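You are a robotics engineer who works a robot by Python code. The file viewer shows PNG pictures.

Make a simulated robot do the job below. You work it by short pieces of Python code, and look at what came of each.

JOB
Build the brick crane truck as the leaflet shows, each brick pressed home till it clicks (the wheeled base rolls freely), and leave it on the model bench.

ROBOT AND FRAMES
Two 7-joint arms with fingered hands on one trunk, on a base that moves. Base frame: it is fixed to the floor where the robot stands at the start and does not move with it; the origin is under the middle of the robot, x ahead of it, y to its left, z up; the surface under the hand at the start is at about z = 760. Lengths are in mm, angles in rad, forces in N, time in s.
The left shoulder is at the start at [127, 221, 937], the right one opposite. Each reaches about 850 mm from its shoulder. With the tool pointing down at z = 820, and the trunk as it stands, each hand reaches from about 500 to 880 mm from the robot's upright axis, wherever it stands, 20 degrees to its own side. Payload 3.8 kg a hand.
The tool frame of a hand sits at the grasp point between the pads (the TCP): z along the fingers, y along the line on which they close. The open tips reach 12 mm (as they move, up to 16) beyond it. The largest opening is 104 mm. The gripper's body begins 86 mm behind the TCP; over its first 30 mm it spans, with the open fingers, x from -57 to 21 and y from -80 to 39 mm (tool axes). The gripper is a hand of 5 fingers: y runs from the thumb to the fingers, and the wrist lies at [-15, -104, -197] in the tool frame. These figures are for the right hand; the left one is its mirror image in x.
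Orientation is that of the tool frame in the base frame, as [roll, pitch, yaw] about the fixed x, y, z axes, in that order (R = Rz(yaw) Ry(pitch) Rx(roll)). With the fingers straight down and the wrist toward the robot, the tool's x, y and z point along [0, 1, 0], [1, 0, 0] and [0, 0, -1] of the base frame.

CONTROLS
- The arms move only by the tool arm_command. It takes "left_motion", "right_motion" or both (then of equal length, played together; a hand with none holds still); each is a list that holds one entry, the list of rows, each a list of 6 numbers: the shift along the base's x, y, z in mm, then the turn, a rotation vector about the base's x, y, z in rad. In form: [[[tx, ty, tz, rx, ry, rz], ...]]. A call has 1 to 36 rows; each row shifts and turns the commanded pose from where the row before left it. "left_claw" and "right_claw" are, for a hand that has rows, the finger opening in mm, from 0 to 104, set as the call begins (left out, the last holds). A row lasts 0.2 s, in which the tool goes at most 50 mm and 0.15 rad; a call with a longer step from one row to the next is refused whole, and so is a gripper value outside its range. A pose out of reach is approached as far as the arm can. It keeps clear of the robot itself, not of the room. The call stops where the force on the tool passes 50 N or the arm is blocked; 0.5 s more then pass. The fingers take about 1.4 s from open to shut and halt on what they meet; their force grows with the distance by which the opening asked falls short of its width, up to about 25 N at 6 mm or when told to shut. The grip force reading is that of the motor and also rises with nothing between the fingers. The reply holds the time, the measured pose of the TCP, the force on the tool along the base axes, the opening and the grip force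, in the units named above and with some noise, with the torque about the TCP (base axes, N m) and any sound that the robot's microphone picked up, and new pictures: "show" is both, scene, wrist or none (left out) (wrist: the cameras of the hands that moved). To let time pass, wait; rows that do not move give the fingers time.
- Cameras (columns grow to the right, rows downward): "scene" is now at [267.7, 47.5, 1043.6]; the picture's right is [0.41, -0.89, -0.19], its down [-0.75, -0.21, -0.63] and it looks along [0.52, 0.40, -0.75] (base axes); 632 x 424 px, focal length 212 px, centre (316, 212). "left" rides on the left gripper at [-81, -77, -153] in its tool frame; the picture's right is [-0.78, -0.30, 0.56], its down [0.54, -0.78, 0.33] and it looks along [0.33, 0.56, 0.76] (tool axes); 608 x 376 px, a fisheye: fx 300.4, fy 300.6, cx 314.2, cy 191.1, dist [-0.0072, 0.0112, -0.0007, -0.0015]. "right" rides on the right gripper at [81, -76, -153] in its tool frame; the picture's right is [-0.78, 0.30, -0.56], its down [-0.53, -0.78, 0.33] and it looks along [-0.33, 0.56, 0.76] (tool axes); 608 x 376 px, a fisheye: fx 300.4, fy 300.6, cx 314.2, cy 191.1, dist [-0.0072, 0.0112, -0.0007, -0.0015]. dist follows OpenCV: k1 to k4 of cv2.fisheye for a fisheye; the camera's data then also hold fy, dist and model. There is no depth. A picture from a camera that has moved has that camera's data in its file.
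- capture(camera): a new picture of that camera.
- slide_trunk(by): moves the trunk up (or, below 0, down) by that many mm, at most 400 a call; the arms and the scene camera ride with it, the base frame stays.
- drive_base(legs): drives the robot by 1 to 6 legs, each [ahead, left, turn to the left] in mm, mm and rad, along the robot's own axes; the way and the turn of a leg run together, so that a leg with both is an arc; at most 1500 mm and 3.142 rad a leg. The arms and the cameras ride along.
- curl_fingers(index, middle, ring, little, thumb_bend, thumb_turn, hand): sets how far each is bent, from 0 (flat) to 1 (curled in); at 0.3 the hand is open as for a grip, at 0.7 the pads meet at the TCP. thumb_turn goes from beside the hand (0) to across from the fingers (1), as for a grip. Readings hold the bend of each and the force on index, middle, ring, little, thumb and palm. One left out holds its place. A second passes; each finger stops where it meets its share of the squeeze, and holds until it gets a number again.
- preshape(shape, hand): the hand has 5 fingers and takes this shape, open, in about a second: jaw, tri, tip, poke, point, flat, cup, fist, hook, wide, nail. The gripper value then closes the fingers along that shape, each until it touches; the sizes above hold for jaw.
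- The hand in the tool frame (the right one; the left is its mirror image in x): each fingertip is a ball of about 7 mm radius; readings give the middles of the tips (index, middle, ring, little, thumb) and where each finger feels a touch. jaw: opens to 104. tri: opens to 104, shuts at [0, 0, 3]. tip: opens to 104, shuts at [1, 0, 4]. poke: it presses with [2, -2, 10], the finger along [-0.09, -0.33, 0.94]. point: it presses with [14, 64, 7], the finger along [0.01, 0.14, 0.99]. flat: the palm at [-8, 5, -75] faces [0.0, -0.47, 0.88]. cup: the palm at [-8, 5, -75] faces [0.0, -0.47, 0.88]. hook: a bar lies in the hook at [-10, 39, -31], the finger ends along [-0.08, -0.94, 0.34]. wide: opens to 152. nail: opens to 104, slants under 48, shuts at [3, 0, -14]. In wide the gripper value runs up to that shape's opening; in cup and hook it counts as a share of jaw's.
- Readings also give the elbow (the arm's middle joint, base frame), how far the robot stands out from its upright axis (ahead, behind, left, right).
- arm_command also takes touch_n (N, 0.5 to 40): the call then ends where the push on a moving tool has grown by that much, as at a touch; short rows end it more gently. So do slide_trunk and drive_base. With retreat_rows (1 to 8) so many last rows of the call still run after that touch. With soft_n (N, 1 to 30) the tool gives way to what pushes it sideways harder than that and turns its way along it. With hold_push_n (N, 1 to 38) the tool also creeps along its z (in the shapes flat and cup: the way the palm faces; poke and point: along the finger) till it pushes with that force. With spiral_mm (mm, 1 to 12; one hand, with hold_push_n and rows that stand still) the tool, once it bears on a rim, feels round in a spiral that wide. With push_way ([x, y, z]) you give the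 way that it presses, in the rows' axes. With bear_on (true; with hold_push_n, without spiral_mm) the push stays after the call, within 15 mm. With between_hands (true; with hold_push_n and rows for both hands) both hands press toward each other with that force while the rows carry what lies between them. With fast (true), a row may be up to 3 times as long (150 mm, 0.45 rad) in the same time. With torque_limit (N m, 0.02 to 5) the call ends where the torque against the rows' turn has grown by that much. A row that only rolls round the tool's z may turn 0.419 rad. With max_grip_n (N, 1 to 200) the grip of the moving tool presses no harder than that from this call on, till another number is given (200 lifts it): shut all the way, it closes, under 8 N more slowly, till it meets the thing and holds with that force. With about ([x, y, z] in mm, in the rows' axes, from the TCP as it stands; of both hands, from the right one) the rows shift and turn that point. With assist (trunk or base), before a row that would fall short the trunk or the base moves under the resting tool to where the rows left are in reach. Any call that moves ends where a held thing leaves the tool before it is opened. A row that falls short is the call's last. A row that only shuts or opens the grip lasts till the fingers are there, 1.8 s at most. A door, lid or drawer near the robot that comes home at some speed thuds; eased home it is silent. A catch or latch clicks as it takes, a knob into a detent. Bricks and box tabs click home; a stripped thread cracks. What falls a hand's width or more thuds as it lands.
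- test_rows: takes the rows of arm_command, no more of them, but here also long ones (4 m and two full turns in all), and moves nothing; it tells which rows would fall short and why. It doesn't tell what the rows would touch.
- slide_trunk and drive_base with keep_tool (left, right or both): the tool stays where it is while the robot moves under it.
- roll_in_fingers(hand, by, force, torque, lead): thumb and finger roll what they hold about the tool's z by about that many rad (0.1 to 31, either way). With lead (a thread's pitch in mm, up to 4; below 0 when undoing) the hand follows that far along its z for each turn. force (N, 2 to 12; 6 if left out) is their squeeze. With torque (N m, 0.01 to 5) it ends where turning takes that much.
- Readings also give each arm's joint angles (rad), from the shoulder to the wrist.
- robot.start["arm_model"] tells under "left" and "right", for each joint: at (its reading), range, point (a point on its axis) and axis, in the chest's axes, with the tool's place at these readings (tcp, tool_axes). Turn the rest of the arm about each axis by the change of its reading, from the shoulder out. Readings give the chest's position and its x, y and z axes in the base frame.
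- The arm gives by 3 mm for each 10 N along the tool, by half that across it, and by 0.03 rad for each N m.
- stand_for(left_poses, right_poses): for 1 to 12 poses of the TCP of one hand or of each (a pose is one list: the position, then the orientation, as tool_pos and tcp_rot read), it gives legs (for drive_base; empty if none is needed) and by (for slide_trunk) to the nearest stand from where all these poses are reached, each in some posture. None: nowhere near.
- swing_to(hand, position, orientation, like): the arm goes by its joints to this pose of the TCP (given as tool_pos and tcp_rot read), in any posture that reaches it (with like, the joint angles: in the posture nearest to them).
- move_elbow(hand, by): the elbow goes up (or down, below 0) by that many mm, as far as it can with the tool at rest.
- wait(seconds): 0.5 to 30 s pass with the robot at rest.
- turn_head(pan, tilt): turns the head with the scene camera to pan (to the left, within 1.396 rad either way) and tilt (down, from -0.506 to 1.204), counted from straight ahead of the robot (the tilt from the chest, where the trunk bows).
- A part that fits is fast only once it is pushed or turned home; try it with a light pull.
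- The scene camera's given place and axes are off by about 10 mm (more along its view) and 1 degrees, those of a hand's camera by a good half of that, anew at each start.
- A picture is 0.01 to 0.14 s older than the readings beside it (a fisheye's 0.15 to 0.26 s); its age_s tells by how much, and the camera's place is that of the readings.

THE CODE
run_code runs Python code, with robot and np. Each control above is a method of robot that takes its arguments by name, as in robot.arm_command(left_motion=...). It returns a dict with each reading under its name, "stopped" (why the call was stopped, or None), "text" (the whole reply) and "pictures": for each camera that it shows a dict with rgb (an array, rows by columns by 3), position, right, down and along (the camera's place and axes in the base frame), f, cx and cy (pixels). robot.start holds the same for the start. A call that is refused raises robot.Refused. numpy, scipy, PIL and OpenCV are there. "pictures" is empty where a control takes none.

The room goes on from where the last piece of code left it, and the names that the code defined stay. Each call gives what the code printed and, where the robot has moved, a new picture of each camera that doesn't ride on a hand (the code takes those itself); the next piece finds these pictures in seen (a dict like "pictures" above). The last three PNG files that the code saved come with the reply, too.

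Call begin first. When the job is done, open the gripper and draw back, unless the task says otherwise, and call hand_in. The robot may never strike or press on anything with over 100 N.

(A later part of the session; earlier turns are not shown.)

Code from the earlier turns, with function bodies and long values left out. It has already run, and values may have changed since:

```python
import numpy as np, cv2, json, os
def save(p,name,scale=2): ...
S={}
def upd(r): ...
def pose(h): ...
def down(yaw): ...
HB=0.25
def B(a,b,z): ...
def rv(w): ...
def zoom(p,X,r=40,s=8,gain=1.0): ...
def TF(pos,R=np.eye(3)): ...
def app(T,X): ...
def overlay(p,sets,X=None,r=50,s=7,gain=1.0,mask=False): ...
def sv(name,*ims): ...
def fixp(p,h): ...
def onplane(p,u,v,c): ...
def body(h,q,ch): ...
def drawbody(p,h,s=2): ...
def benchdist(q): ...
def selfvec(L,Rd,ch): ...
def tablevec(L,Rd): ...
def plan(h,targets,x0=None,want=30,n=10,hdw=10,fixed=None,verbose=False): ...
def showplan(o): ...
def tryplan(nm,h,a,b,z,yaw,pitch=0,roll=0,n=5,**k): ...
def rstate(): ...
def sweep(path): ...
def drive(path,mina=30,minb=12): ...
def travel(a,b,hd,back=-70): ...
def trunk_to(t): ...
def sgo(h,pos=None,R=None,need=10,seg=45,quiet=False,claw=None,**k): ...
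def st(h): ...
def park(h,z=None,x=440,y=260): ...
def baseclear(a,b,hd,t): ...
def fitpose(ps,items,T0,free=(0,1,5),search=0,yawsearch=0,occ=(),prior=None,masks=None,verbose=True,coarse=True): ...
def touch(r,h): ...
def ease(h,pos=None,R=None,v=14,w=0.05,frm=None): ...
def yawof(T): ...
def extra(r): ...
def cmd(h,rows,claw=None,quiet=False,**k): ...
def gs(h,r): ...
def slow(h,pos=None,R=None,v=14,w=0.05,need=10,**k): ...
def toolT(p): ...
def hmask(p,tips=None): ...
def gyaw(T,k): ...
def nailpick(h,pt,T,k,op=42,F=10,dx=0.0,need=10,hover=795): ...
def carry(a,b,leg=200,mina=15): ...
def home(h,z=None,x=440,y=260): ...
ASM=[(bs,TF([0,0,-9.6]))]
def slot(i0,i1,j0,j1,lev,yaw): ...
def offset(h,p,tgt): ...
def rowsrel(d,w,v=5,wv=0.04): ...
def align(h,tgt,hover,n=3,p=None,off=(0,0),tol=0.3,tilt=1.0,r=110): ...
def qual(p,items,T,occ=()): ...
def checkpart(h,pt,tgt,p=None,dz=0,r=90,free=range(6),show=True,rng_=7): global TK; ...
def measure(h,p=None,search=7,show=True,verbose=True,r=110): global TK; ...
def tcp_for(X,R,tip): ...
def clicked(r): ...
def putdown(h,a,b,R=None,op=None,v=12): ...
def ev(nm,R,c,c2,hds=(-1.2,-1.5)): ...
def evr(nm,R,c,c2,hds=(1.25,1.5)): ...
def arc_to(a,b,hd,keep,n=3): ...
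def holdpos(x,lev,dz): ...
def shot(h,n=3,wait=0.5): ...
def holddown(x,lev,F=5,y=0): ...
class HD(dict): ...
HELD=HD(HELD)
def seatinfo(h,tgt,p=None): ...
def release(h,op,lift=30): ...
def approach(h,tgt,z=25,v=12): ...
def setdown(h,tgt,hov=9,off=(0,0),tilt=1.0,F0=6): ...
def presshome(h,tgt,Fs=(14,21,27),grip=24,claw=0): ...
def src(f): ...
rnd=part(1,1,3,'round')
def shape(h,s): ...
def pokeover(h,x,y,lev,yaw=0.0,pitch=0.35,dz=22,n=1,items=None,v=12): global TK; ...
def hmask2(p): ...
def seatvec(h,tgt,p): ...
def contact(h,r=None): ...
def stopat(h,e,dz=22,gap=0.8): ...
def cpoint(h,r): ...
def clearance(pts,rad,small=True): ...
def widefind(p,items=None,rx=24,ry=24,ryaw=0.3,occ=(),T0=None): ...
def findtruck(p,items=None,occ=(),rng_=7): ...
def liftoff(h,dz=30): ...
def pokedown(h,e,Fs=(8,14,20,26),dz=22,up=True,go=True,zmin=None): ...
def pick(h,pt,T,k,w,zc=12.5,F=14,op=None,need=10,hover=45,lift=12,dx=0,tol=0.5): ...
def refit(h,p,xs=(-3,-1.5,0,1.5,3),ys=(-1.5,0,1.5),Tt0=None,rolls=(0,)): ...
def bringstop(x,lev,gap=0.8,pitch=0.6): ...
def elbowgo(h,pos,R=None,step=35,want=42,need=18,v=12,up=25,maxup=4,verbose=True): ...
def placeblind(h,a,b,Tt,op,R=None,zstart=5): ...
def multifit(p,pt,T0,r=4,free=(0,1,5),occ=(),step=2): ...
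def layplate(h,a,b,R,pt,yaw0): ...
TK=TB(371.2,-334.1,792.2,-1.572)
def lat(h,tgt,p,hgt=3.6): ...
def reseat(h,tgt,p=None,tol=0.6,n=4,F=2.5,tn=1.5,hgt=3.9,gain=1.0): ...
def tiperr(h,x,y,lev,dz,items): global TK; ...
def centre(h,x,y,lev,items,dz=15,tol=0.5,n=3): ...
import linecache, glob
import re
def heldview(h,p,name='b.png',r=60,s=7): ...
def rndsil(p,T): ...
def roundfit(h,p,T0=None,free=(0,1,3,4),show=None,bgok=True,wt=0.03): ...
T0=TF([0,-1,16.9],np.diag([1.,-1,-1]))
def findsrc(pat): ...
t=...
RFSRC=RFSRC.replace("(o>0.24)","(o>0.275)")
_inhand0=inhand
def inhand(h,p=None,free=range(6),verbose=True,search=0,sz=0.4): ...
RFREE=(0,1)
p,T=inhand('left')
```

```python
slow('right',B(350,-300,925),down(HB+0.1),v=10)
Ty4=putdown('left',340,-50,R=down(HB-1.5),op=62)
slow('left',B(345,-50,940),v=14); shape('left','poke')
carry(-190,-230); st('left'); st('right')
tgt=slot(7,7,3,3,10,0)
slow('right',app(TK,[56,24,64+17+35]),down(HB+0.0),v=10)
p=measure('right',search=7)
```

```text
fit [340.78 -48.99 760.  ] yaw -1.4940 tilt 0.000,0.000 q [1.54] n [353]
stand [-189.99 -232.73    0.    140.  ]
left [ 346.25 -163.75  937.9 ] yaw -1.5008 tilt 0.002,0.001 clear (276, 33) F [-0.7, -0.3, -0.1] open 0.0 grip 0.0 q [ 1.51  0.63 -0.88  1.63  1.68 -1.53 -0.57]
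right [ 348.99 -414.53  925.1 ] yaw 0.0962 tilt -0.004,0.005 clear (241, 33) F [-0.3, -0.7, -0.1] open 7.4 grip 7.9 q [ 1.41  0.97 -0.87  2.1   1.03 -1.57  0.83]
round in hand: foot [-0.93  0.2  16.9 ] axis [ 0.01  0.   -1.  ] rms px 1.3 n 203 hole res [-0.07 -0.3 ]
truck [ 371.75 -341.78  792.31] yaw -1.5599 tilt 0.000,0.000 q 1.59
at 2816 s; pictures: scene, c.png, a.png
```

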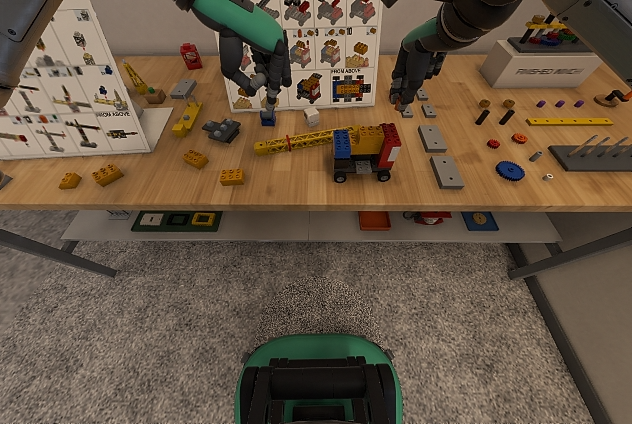

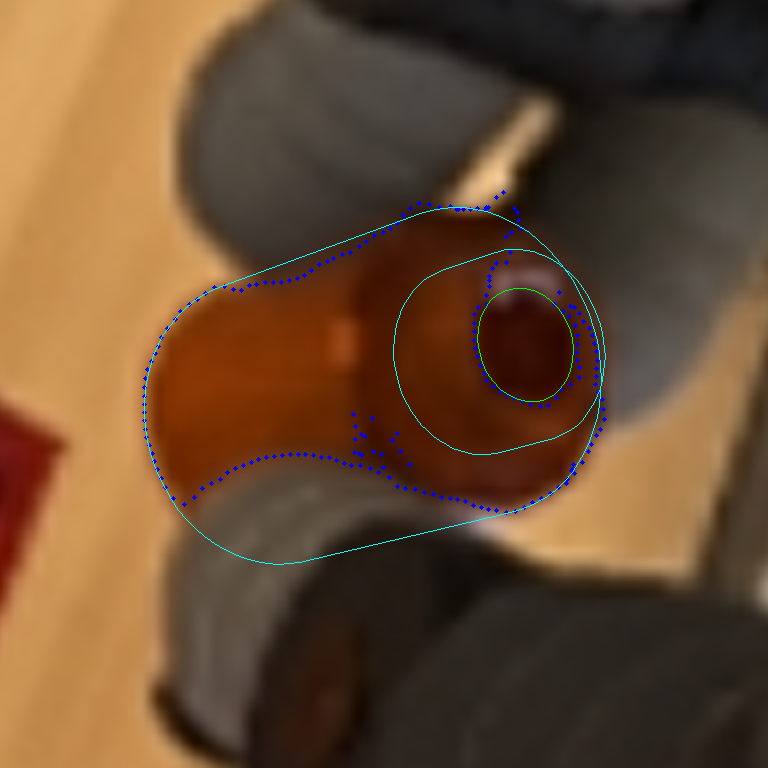

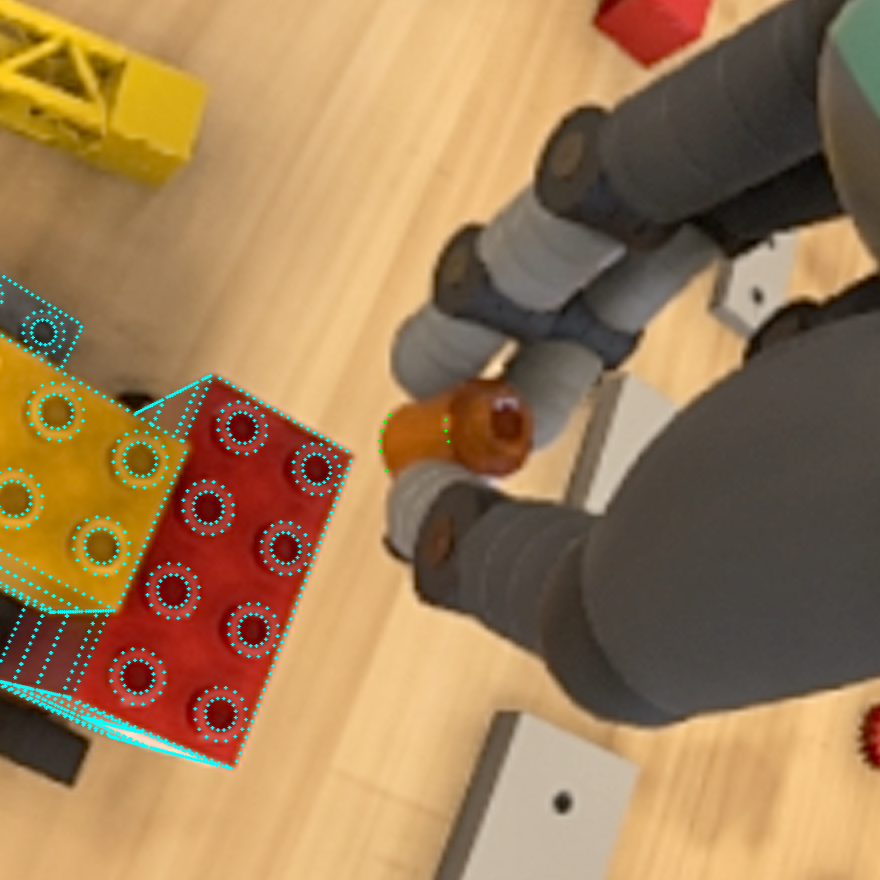

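```python
bringstop(-48,8)
p=measure('right')
p,d,w=align('right',tgt,10,n=2,p=p,tol=0.4)
```

```text
stop err [ 0.1 -0.8  0.8]
t2825.0 [ 374.5 -292.5  854.8] F[0.6,0.4,0.4] M[0.0,-0.04,-0.01] open 0.0 ff[0.5,0.0,0.0] touch [[1.3,2.4,10.4],-,-] TOUCHSTOP
t2825.6 [ 373.  -291.1  855.6] F[0.27,0.03,0.36] M[-0.02,-0.02,0.02] open 0.0 ff[0.1,0.0,0.1] touchNone 
  stop tip [-49.3  -1.   60.4]
round in hand: foot [ 0.18  0.42 16.91] axis [ 0.01  0.   -1.  ] rms px 1.23 n 203 hole res [-0.88 -0.05]
truck [ 369.91 -338.78  792.62] yaw -1.5588 tilt 0.000,0.000 q 1.56
  err [ -0.79   3.9  -25.63] [ 0.012 -0.001  0.014] truck [ 369.91 -338.78  792.62] yaw -1.5588 ti inhand [ 0.18  0.42 16.91]
round in hand: foot [-0.72  0.53 16.91] axis [ 0.01  0.   -1.  ] rms px 0.79 n 187 hole res [-1.24  0.55]
  err [-0.16  1.73 -0.22] [ 0.003  0.001 -0.003] truck [ 371.39 -339.56  792.71] yaw -1.5594 ti inhand [-0.72  0.53 16.91]
round in hand: foot [-1.04  0.52 16.9 ] axis [ 0.01  0.   -1.  ] rms px 0.62 n 166 hole res [-0.75  0.43]
  err [ 0.54 -1.    0.34] [-0.002  0.001  0.001] truck [ 371.19 -339.49  792.6 ] yaw -1.5589 ti inhand [-1.04  0.52 16.9 ]
at 2831 s; pictures: scene, c.png, a.png
```

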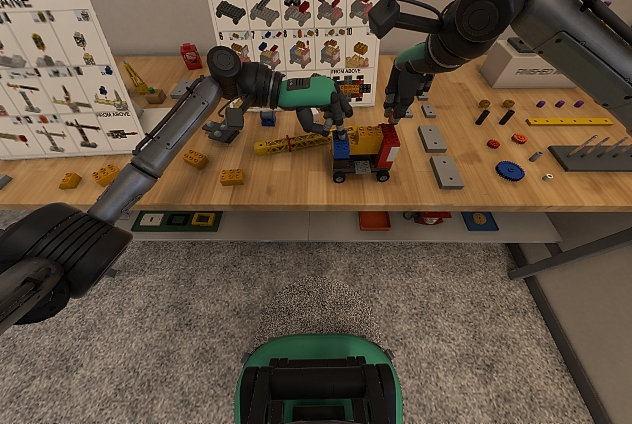

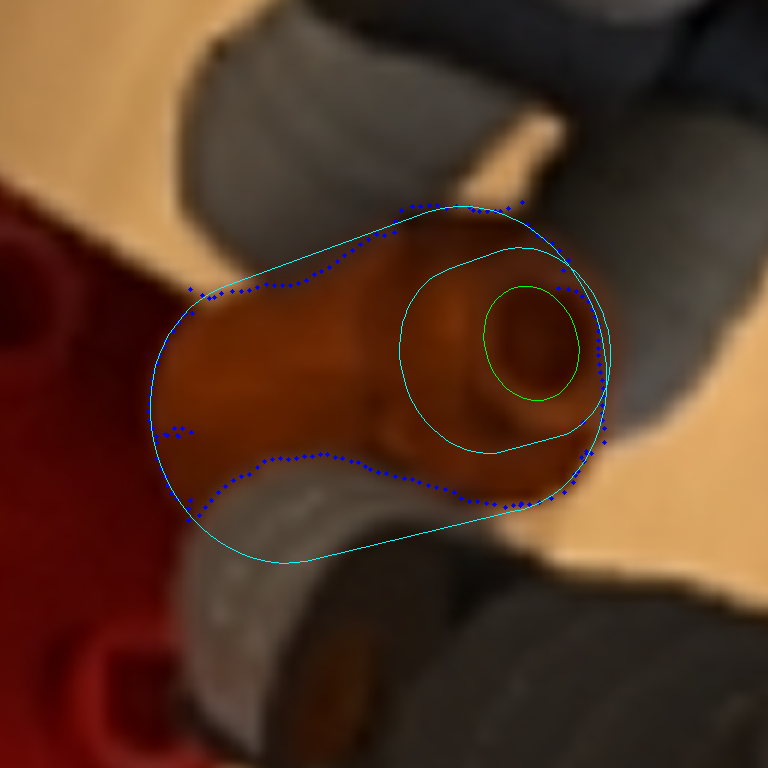

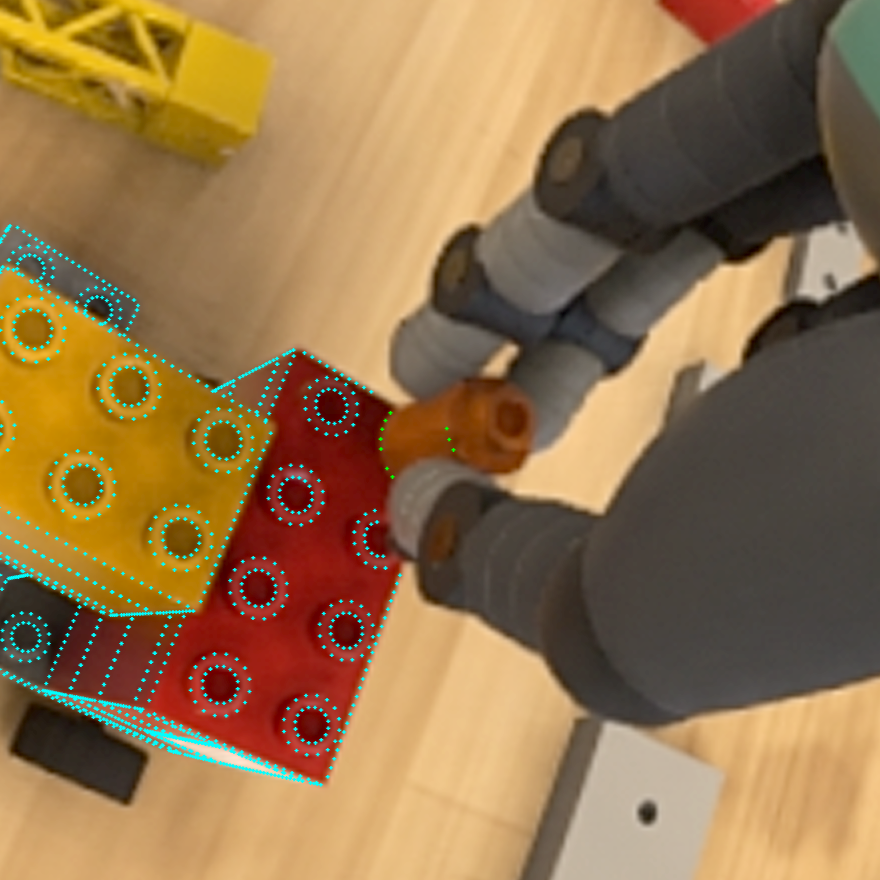

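```python
p,d,w=align('right',tgt,7,n=1,p=p,tol=0.4)
r=cmd('right',[[d[0]*0.7,d[1]*0.7,-0.4,0,0,0]]+[[0,0,-0.6,0,0,0]]*14,touch_n=1.5)
r=cmd('right',[[0]*6]*4,hold_push_n=2.5,push_way=[0,0,-1])
p=measure('right'); seatvec('right',tgt,p)
```

```text
err [ 0.54 -1.   -2.66] [-0.002  0.001  0.001] truck [ 371.19 -339.49  792.6 ] yaw -1.5589 ti inhand [-1.04  0.52 16.9 ]
round in hand: foot [-1.02  0.53 16.9 ] axis [ 0.01  0.   -1.  ] rms px 0.6 n 164 hole res [-1.02  0.13]
  err [-0.29  1.12  0.37] [-0.003 -0.001  0.002] truck [ 370.73 -338.76  792.69] yaw -1.5589 ti inhand [-1.02  0.53 16.9 ]
t2834.3 [ 395.3 -394.8  876.3] F[-1.9,-0.8,0.8] M[0.01,0.03,-0.01] open 5.7 ff[5.5,3.4,7.7] touch [[5.6,3.8,4.6],[-4.9,5.4,4.2],[0.6,-9.3,3.5]] TOUCHSTOP
t2835.2 [ 394.8 -394.7  876. ] F[0.32,0.07,1.82] M[0.03,-0.04,0.02] open 5.7 ff[5.9,3.7,7.5] touch [[6.2,2.9,3.9],[-5.9,5.4,3.6],[0.3,-7.9,2.7]] 
round in hand: foot [-1.46  0.54 16.9 ] axis [ 0.01  0.   -1.  ] rms px 1.29 n 180 hole res [ 0.75 -0.5 ]
truck [ 370.64 -339.75  792.65] yaw -1.5593 tilt 0.000,0.000 q 1.47
  d (to target) bench [-0.22 -0.15 -2.52] sight [ 0.39 -0.43 -0.81] rot [-0.003  0.002  0.001]
   if proud 0: lateral needed [-1.43  1.18] depth err 3.1
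   if proud 3.6: lateral needed [ 0.29 -0.72] depth err -1.32
   if proud 4.4: lateral needed [ 0.67 -1.14] depth err -2.31
at 2836 s; pictures: scene, c.png, a.png
```

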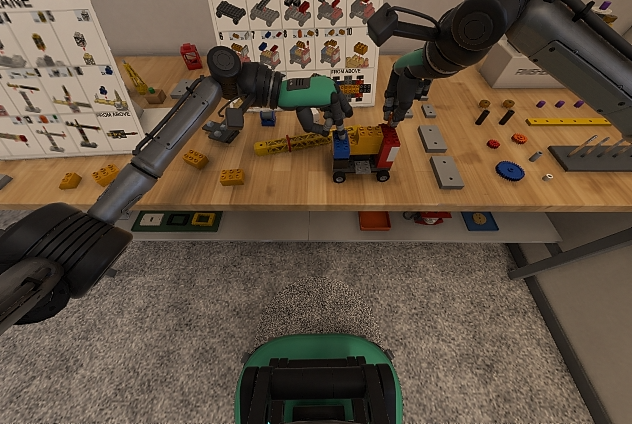

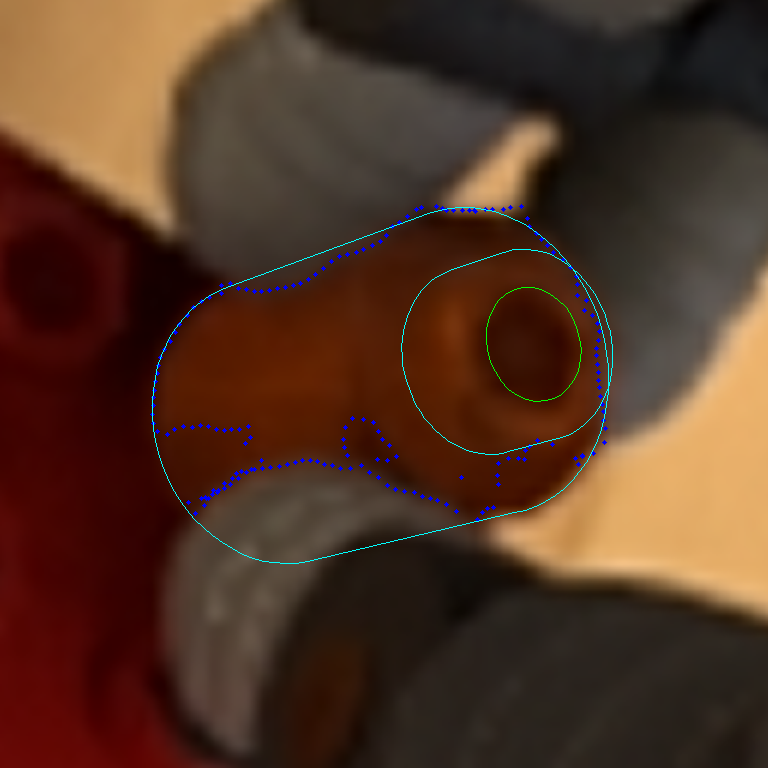

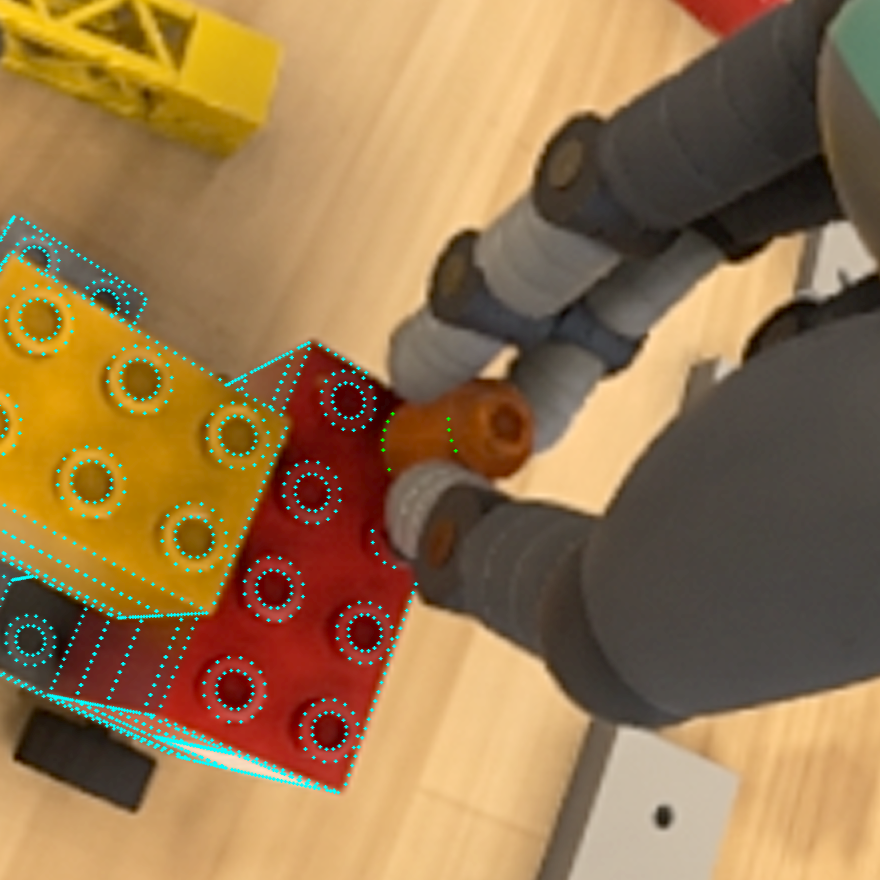

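```python
r=cmd('right',[[0]*6]*4,claw=0,max_grip_n=15,hold_push_n=3,push_way=[0,0,-1]); ok=clicked(r)
for F in (5,7):
    if ok: break
    r=cmd('right',[[0]*6]*6,hold_push_n=F,push_way=[0,0,-1]); ok=clicked(r); print('left',S['left_wrist_force'])
print(ok); p=measure('right'); seatvec('right',tgt,p)
```

```text
t2836.7 [ 393.5 -394.   875.6] F[0.34,0.24,2.61] M[-0.01,-0.03,-0.02] open 5.9 ff[9.4,7.4,14.5] touch [[5.5,4.0,4.3],[-4.7,5.1,5.1],[1.2,-8.4,2.7]] 
t2838.1 [ 393.5 -393.8  875.5] F[-0.21,-0.03,4.66] M[0.0,-0.04,0.01] open 5.9 ff[9.2,7.8,14.9] touch [[5.8,4.0,4.2],[-5.2,5.4,6.1],[0.6,-9.0,2.7]] 
left [0.1, -0.6, -0.5]
t2839.5 [ 393.6 -394.   875.2] F[-0.64,-0.22,6.39] M[0.02,-0.02,-0.02] open 5.9 ff[9.6,8.0,15.5] touch [[6.3,3.9,3.0],[-5.4,5.6,7.0],[1.5,-9.2,3.9]] 
left [-0.7, -0.8, -0.6]
False
round in hand: foot [-1.1   0.17 16.9 ] axis [ 0.01  0.   -1.  ] rms px 2.63 n 197 hole res [ 0.01 -0.05]
truck [ 369.53 -338.88  792.62] yaw -1.5592 tilt 0.000,0.000 q 1.47
  d (to target) bench [ 0.35  0.14 -1.86] sight [ 0.39 -0.43 -0.81] rot [-0.002  0.004  0.002]
   if proud 0: lateral needed [-0.53  1.11] depth err 2.28
   if proud 3.6: lateral needed [ 1.19 -0.78] depth err -2.14
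   if proud 4.4: lateral needed [ 1.57 -1.2 ] depth err -3.12
at 2840 s; pictures: scene, c.png, a.png
```

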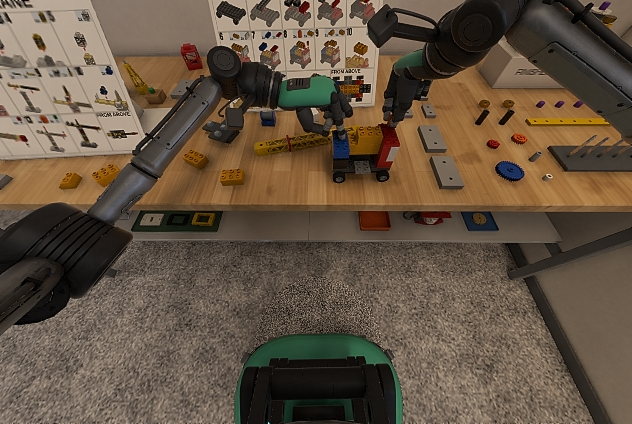

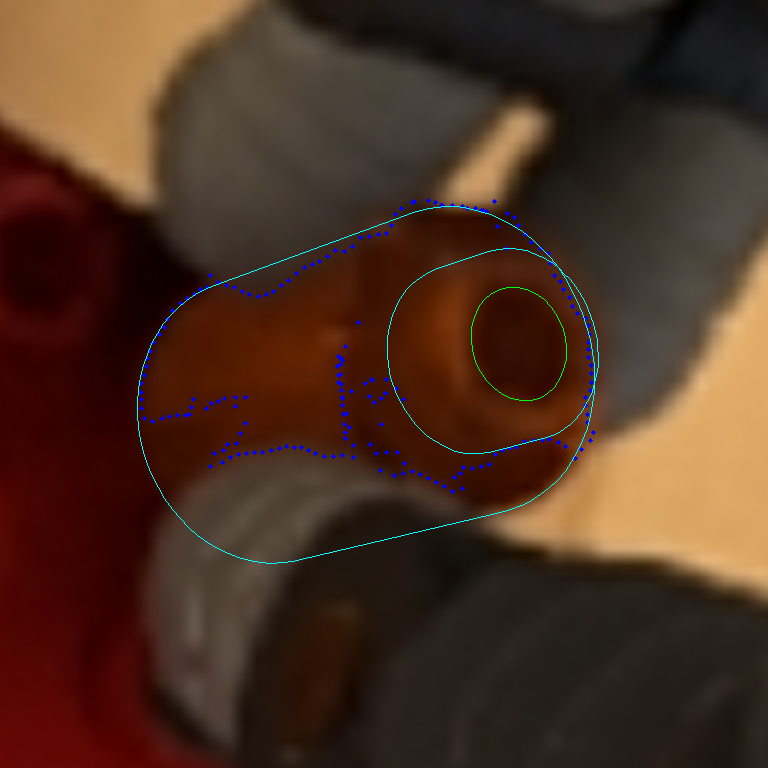

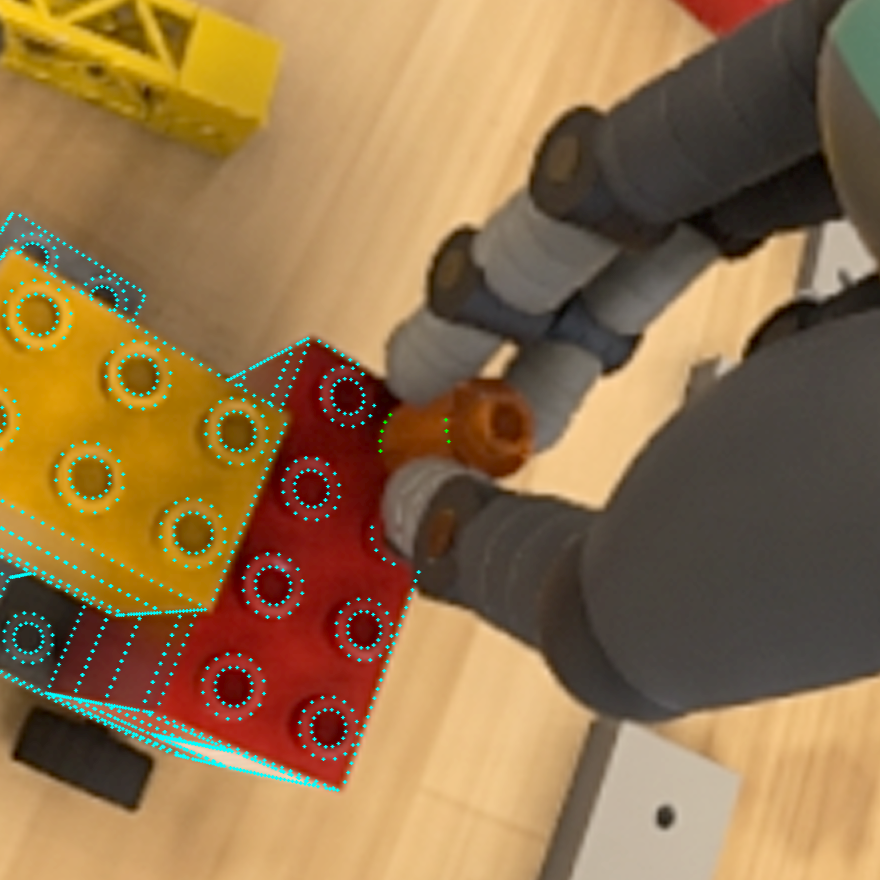

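```python
for F in (9,11):
    r=cmd('right',[[0]*6]*6,hold_push_n=F,push_way=[0,0,-1]); ok=clicked(r); print('left',S['left_wrist_force'],S['left_finger forces'] if 'left_finger forces' in S else '')
    if ok: break
print(ok); p=measure('right'); seatvec('right',tgt,p)
pl_=shot('left'); sv('b.png',zoom(pl_,app(TK,[56,24,75]),45,9,1.3))
```

```text
t2841.5 [ 395.5 -393.6  875.2] F[-0.55,-0.15,8.28] M[-0.01,-0.01,0.0] open 6.0 ff[9.9,8.4,15.8] touch [[6.0,4.2,3.3],[-5.5,5.4,7.3],[1.2,-8.4,2.3]] 
left [0.3, -1.0, 0.0] [0.0, 0.0, 0.0, 0.0, 0.1, 0.0]
t2842.8 [ 395.5 -393.1  874.9] F[-0.38,-0.28,10.33] M[0.01,-0.02,0.01] open 6.0 ff[10.1,8.8,16.2] touch [[6.2,4.8,4.5],[-5.0,5.1,6.2],[1.9,-9.2,2.1]] 
left [0.7, 0.6, 0.6] [0.0, 0.0, 0.1, 0.1, 0.1, 0.0]
False
round in hand: foot [-1.48  0.5  16.9 ] axis [ 0.01  0.   -1.  ] rms px 1.07 n 190 hole res [-0.5 -0.2]
truck [ 370.85 -337.84  792.81] yaw -1.5576 tilt 0.000,0.000 q 1.45
  d (to target) bench [-0.15  0.8  -0.89] sight [ 0.39 -0.43 -0.81] rot [-0.005  0.006  0.002]
   if proud 0: lateral needed [-0.58  1.27] depth err 1.1
   if proud 3.6: lateral needed [ 1.16 -0.62] depth err -3.33
   if proud 4.4: lateral needed [ 1.54 -1.04] depth err -4.31
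at 2844 s; pictures: scene, c.png, a.png, b.png
```

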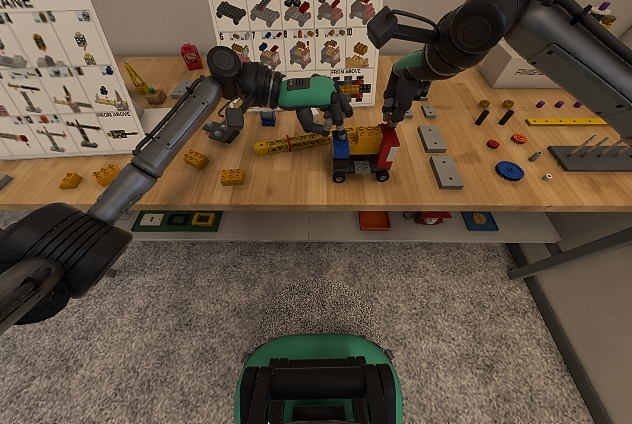

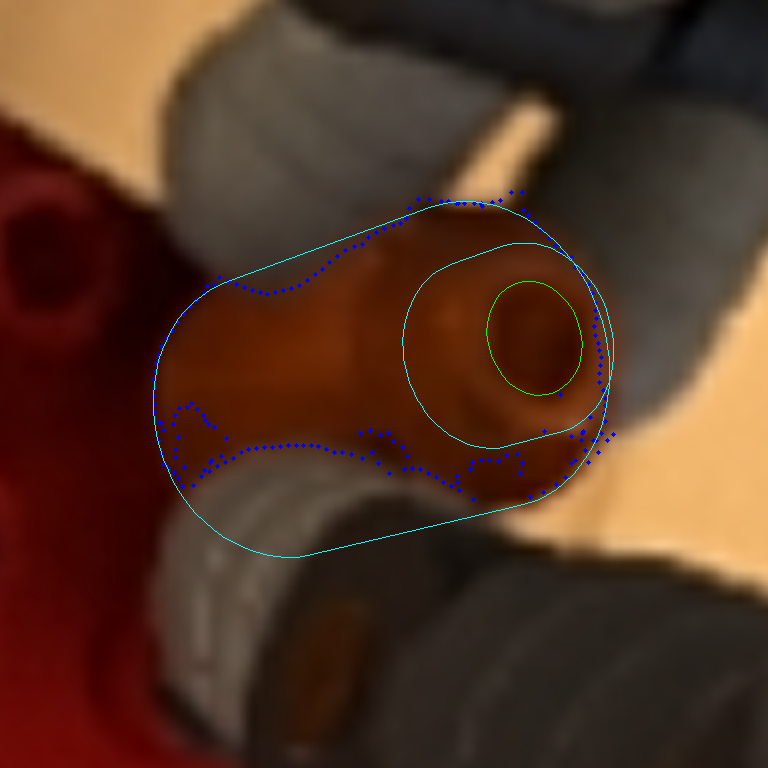

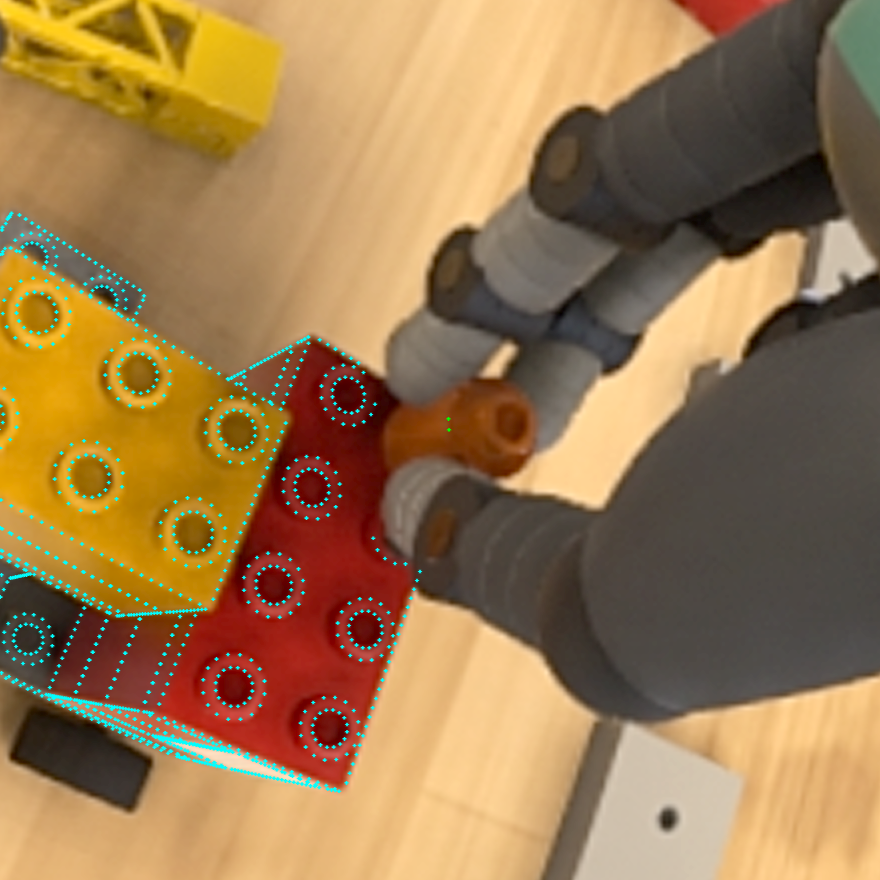

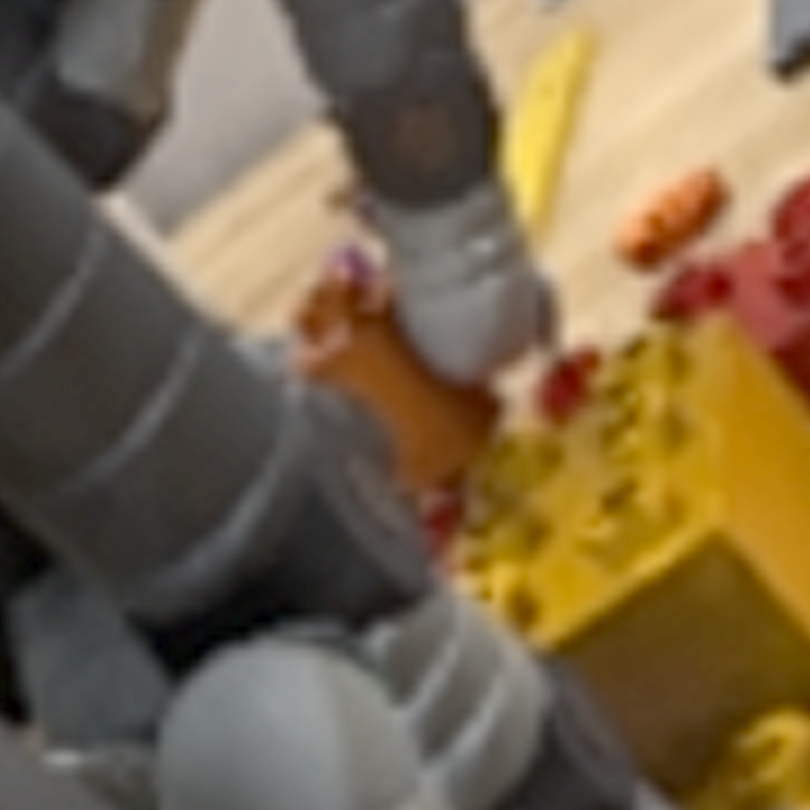

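```python
cmd('right',[[0]*6]*5,hold_push_n=2,push_way=[0,0,-1],max_grip_n=12,quiet=True)
HELD['right']=(rnd,TF([-0.2,-0.7,14.2],HELD['right'][1][:3,:3])); OMAX=0.58
p=measure('right'); seatvec('right',tgt,p)
p=reseat('right',tgt,p,tol=0.45,n=2,hgt=4.0,F=2.5)
seatvec('right',tgt,p)
pl_=shot('left'); sv('b.png',overlay(pl_,[(ASM,findtruck(pl_,rng_=0))],X=app(TK,[56,24,75]),r=45,s=9,gain=1.3))
```

```text
round in hand: foot [ 0.26 -0.21 14.2 ] axis [ 0.01  0.   -1.  ] rms px 0.52 n 159 hole res [-0.21  0.05]
truck [ 371.13 -337.74  792.47] yaw -1.5569 tilt 0.000,0.000 q 1.46
  d (to target) bench [ 0.71 -0.49 -4.29] sight [ 0.39 -0.43 -0.82] rot [-0.002 -0.001  0.004]
   if proud 0: lateral needed [-1.34  1.76] depth err 5.27
   if proud 3.6: lateral needed [ 0.38 -0.13] depth err 0.85
   if proud 4.4: lateral needed [ 0.76 -0.55] depth err -0.13
  seat 0: lateral [ 0.57 -0.34] height 4.29 rot [-0.002 -0.001  0.004] tool z 875.0
round in hand: foot [-0.09 -0.38 14.2 ] axis [ 0.01  0.   -1.  ] rms px 0.79 n 159 hole res [0.05 0.03]
  seat 1: lateral [ 0.28 -0.88] height 2.63 rot [-0.003 -0.001  0.004] tool z 873.2
round in hand: foot [ 0.38  0.49 14.21] axis [ 0.01  0.   -1.  ] rms px 1.1 n 159 hole res [0.8 0.3]
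  seat 2: lateral [ 0.33 -1.51] height 1.64 rot [-0.003 -0.     0.011] tool z 872.9
  d (to target) bench [-0.81 -0.27 -1.64] sight [ 0.39 -0.43 -0.81] rot [-0.003 -0.     0.011]
   if proud 0: lateral needed [-1.6   0.59] depth err 2.01
   if proud 3.6: lateral needed [ 0.14 -1.3 ] depth err -2.41
   if proud 4.4: lateral needed [ 0.53 -1.72] depth err -3.4
at 2855 s; pictures: scene, c.png, a.png, b.png
```

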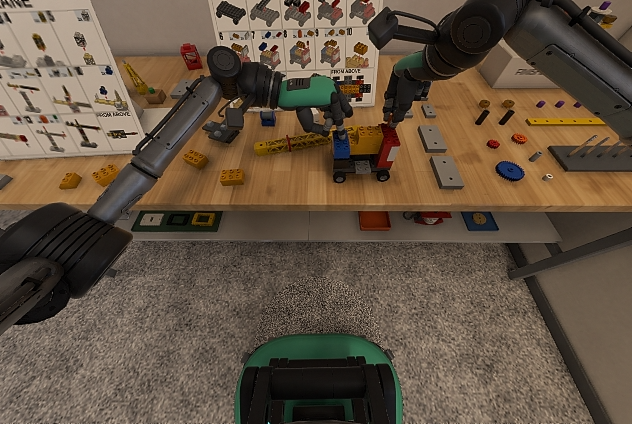

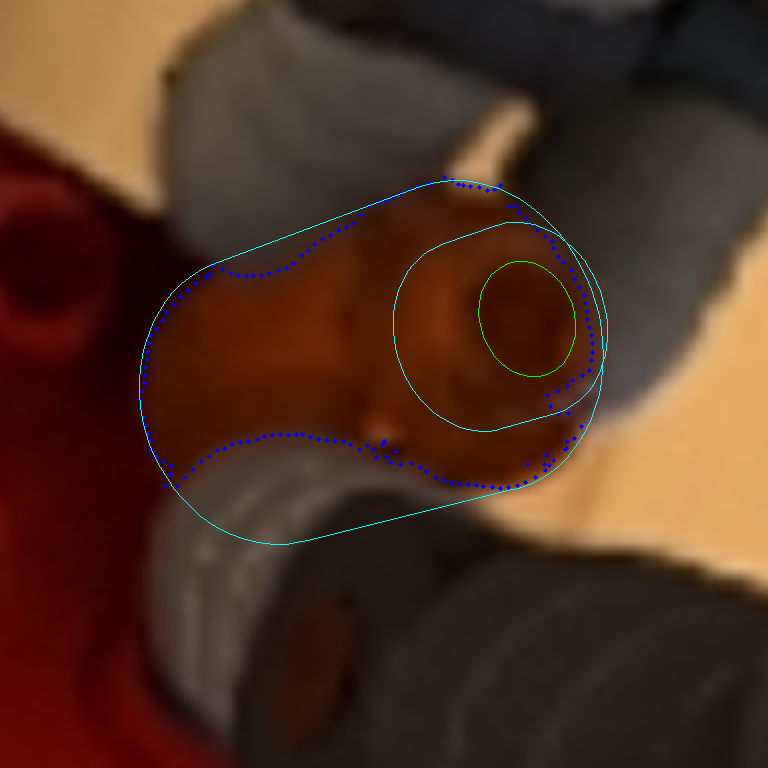

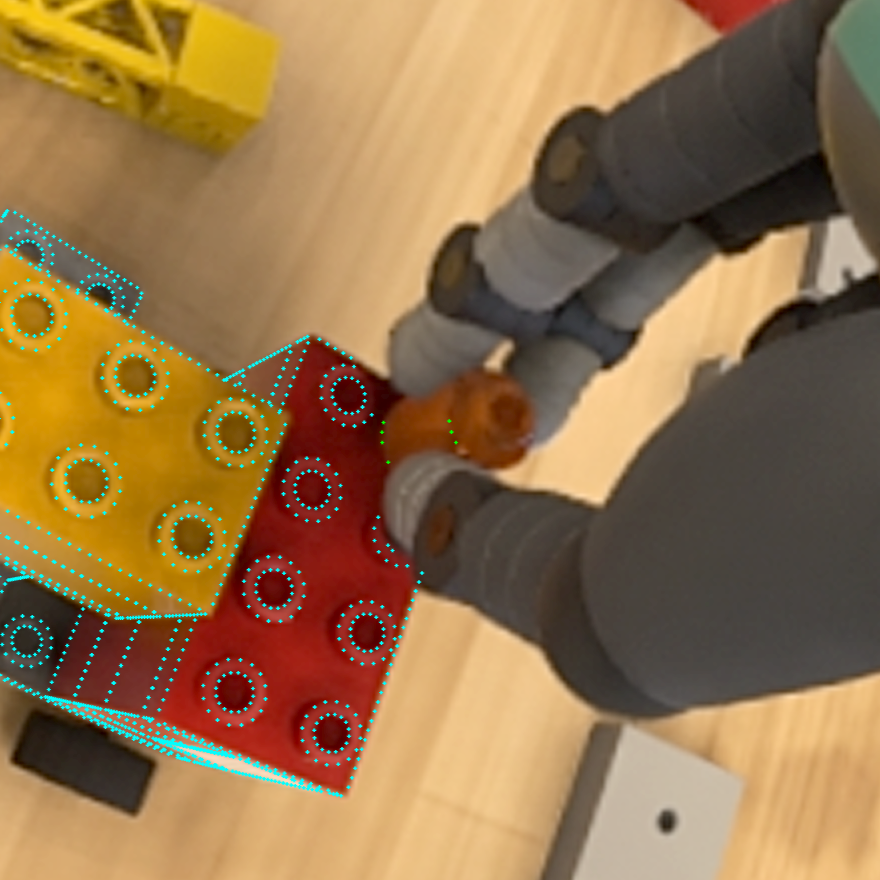

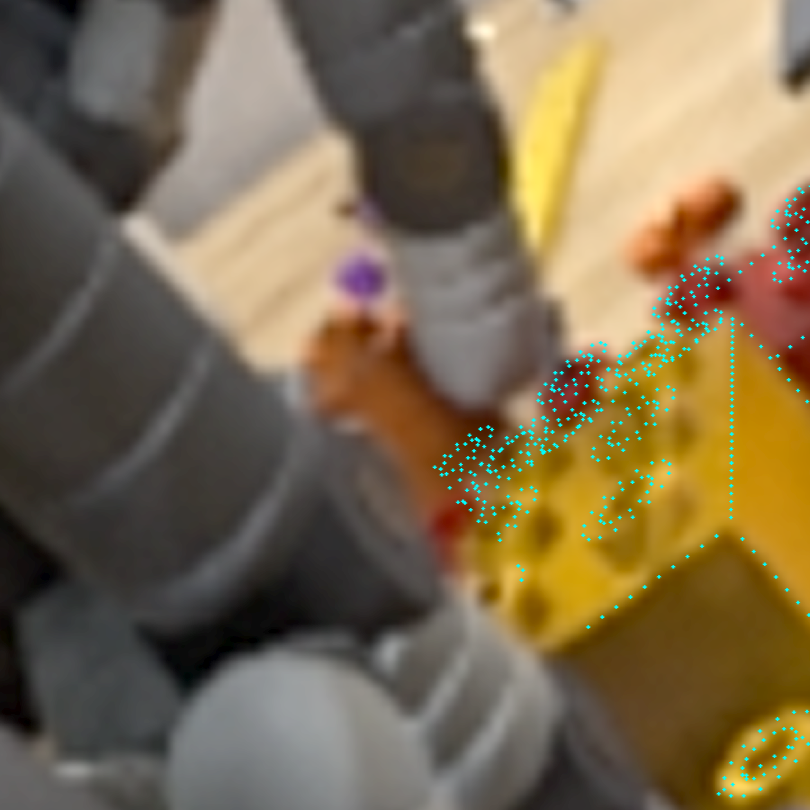

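```python
r=cmd('right',[[0]*6]*4,claw=0,max_grip_n=15,hold_push_n=4,push_way=[0,0,-1]); ok=clicked(r)
for F in (6,8,10):
    if ok: break
    r=cmd('right',[[0]*6]*6,hold_push_n=F,push_way=[0,0,-1]); ok=clicked(r); print('left',S['left_wrist_force'])
print(ok); p=measure('right'); seatvec('right',tgt,p)
```

```text
t2855.9 [ 395.7 -396.5  872.1] F[0.55,-0.04,3.39] M[0.01,-0.01,0.02] open 6.4 ff[12.0,11.9,15.7] touch [[6.1,5.9,3.8],[-4.9,5.9,6.1],[0.4,-8.4,2.2]] 
t2857.3 [ 395.8 -396.4  872. ] F[0.66,-0.01,5.63] M[0.0,0.06,-0.03] open 6.3 ff[11.5,11.7,18.1] touch [[6.2,6.1,4.8],[-4.4,5.4,5.7],[1.2,-8.8,3.7]] 
left [-0.2, 0.4, -1.0]
t2858.7 [ 395.7 -396.   872. ] F[0.8,0.08,7.44] M[0.01,0.12,0.03] open 6.3 ff[11.4,11.9,20.3] touch [[5.8,6.1,3.8],[-5.3,5.5,6.3],[1.7,-9.5,5.1]] 
left [0.1, 0.2, 0.6]
t2860.1 [ 395.7 -396.1  871.9] F[1.06,0.0,9.61] M[0.01,0.11,-0.03] open 6.3 ff[11.4,11.8,21.9] touch [[6.0,6.6,4.4],[-4.4,6.0,6.0],[1.9,-10.3,5.4]] 
left [0.6, 0.2, 0.8]
False
round in hand: foot [-0.3   0.58 14.2 ] axis [ 0.01  0.   -1.  ] rms px 0.86 n 168 hole res [-0.2 -0.1]
truck [ 370.71 -340.46  792.63] yaw -1.5506 tilt 0.000,0.000 q 1.45
  d (to target) bench [-0.88 -0.02 -1.05] sight [ 0.39 -0.43 -0.81] rot [-0.006  0.001  0.01 ]
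   if proud 0: lateral needed [-1.39  0.53] depth err 1.29
   if proud 3.6: lateral needed [ 0.36 -1.36] depth err -3.14
   if proud 4.4: lateral needed [ 0.74 -1.78] depth err -4.12
at 2861 s; pictures: scene, c.png, a.png
```

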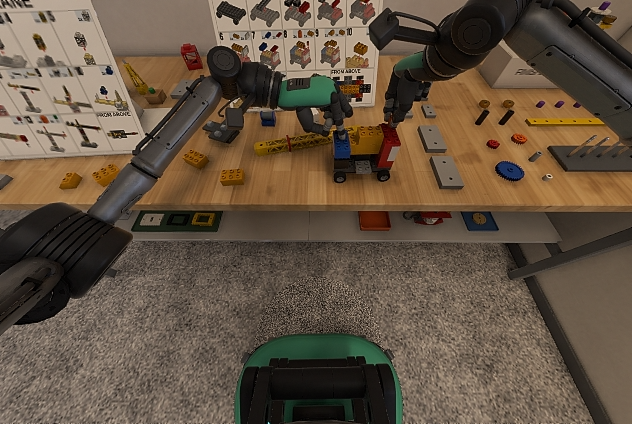

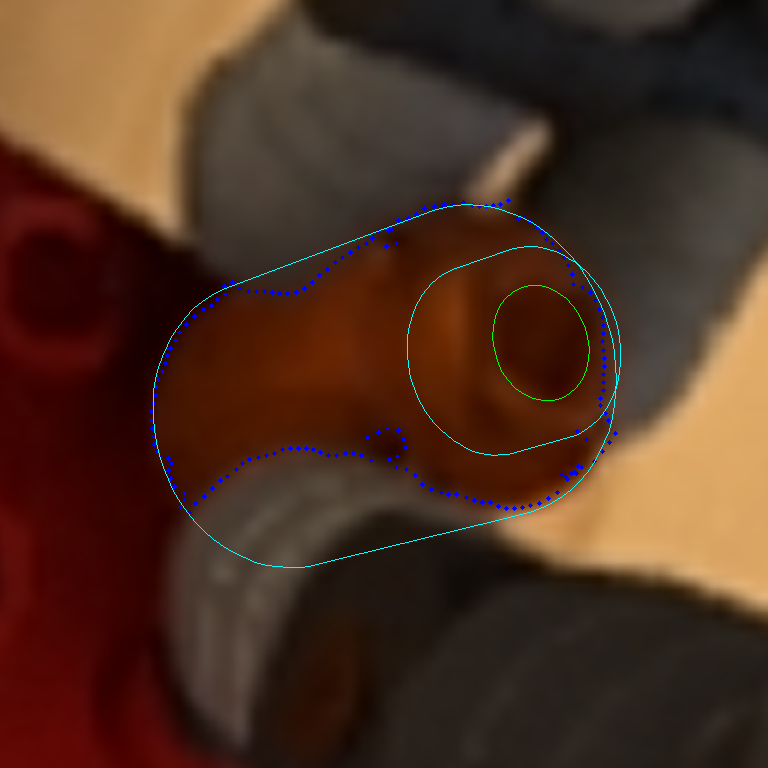

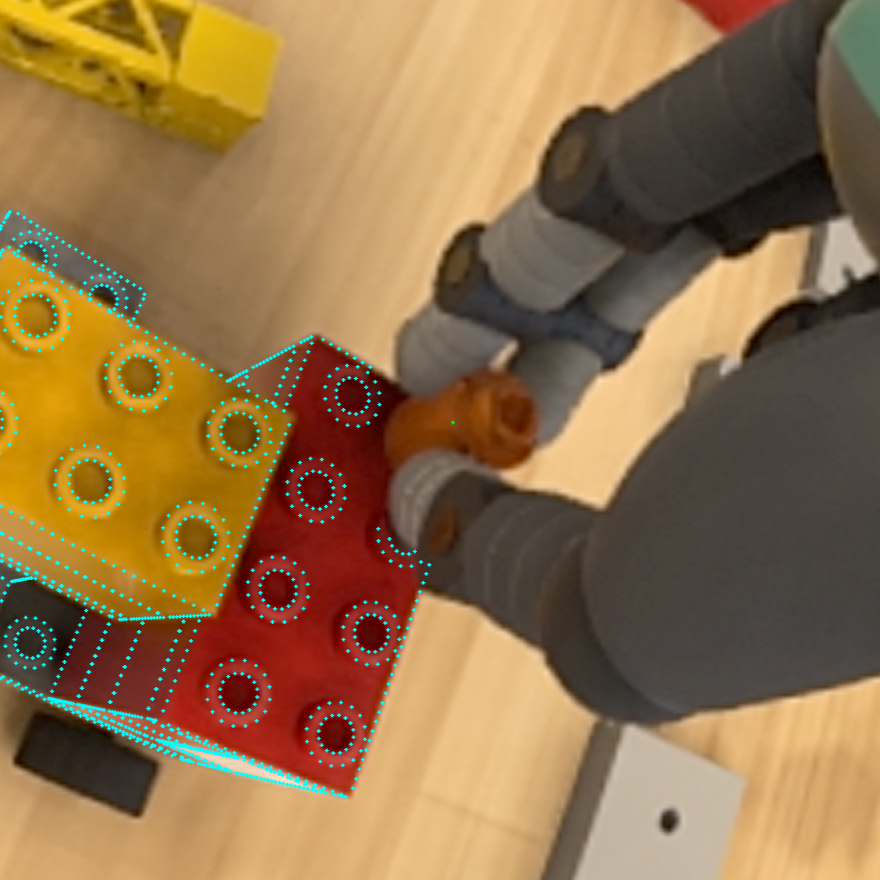

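```python
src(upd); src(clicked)
cmd('right',[[0]*6]*6,hold_push_n=1,push_way=[0,0,-1])
cmd('right',[[0,0,0.4,0,0,0]]+[[0]*6]*2)
r=cmd('right',[[0]*6]*6,claw=20,max_grip_n=10); HELD.pop('right')
cmd('right',[[0,0,1.5,0,0,0]]*2+rowsrel(np.array([0,0,30.]),np.zeros(3),v=6),quiet=True)
slow('right',pose('right')[0]+B(5,-25,0),v=8)
p,T=checkpart('right',rnd,tgt,free=(0,1),r=60,rng_=0)
pl_=shot('left'); Tl=findtruck(pl_,rng_=0); sv('b.png',overlay(pl_,[([(rnd,tgt)],Tl)],X=app(TK,[56,24,75]),r=45,s=9,gain=1.3))
```

```text
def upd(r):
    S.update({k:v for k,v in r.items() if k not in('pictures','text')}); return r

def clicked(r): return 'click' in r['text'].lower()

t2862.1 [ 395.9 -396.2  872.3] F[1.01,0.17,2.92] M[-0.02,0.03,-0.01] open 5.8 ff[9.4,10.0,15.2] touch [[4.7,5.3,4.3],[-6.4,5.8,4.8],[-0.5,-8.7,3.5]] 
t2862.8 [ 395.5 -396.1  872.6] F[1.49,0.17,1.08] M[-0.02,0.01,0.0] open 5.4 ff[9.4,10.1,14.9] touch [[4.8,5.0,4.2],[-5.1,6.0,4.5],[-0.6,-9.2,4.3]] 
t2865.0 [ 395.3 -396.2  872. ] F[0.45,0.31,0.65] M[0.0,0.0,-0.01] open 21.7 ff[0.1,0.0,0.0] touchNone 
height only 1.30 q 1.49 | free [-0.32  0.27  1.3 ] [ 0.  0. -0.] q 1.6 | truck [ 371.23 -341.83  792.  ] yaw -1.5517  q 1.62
at 2870 s; pictures: scene, a.png, b.png
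```

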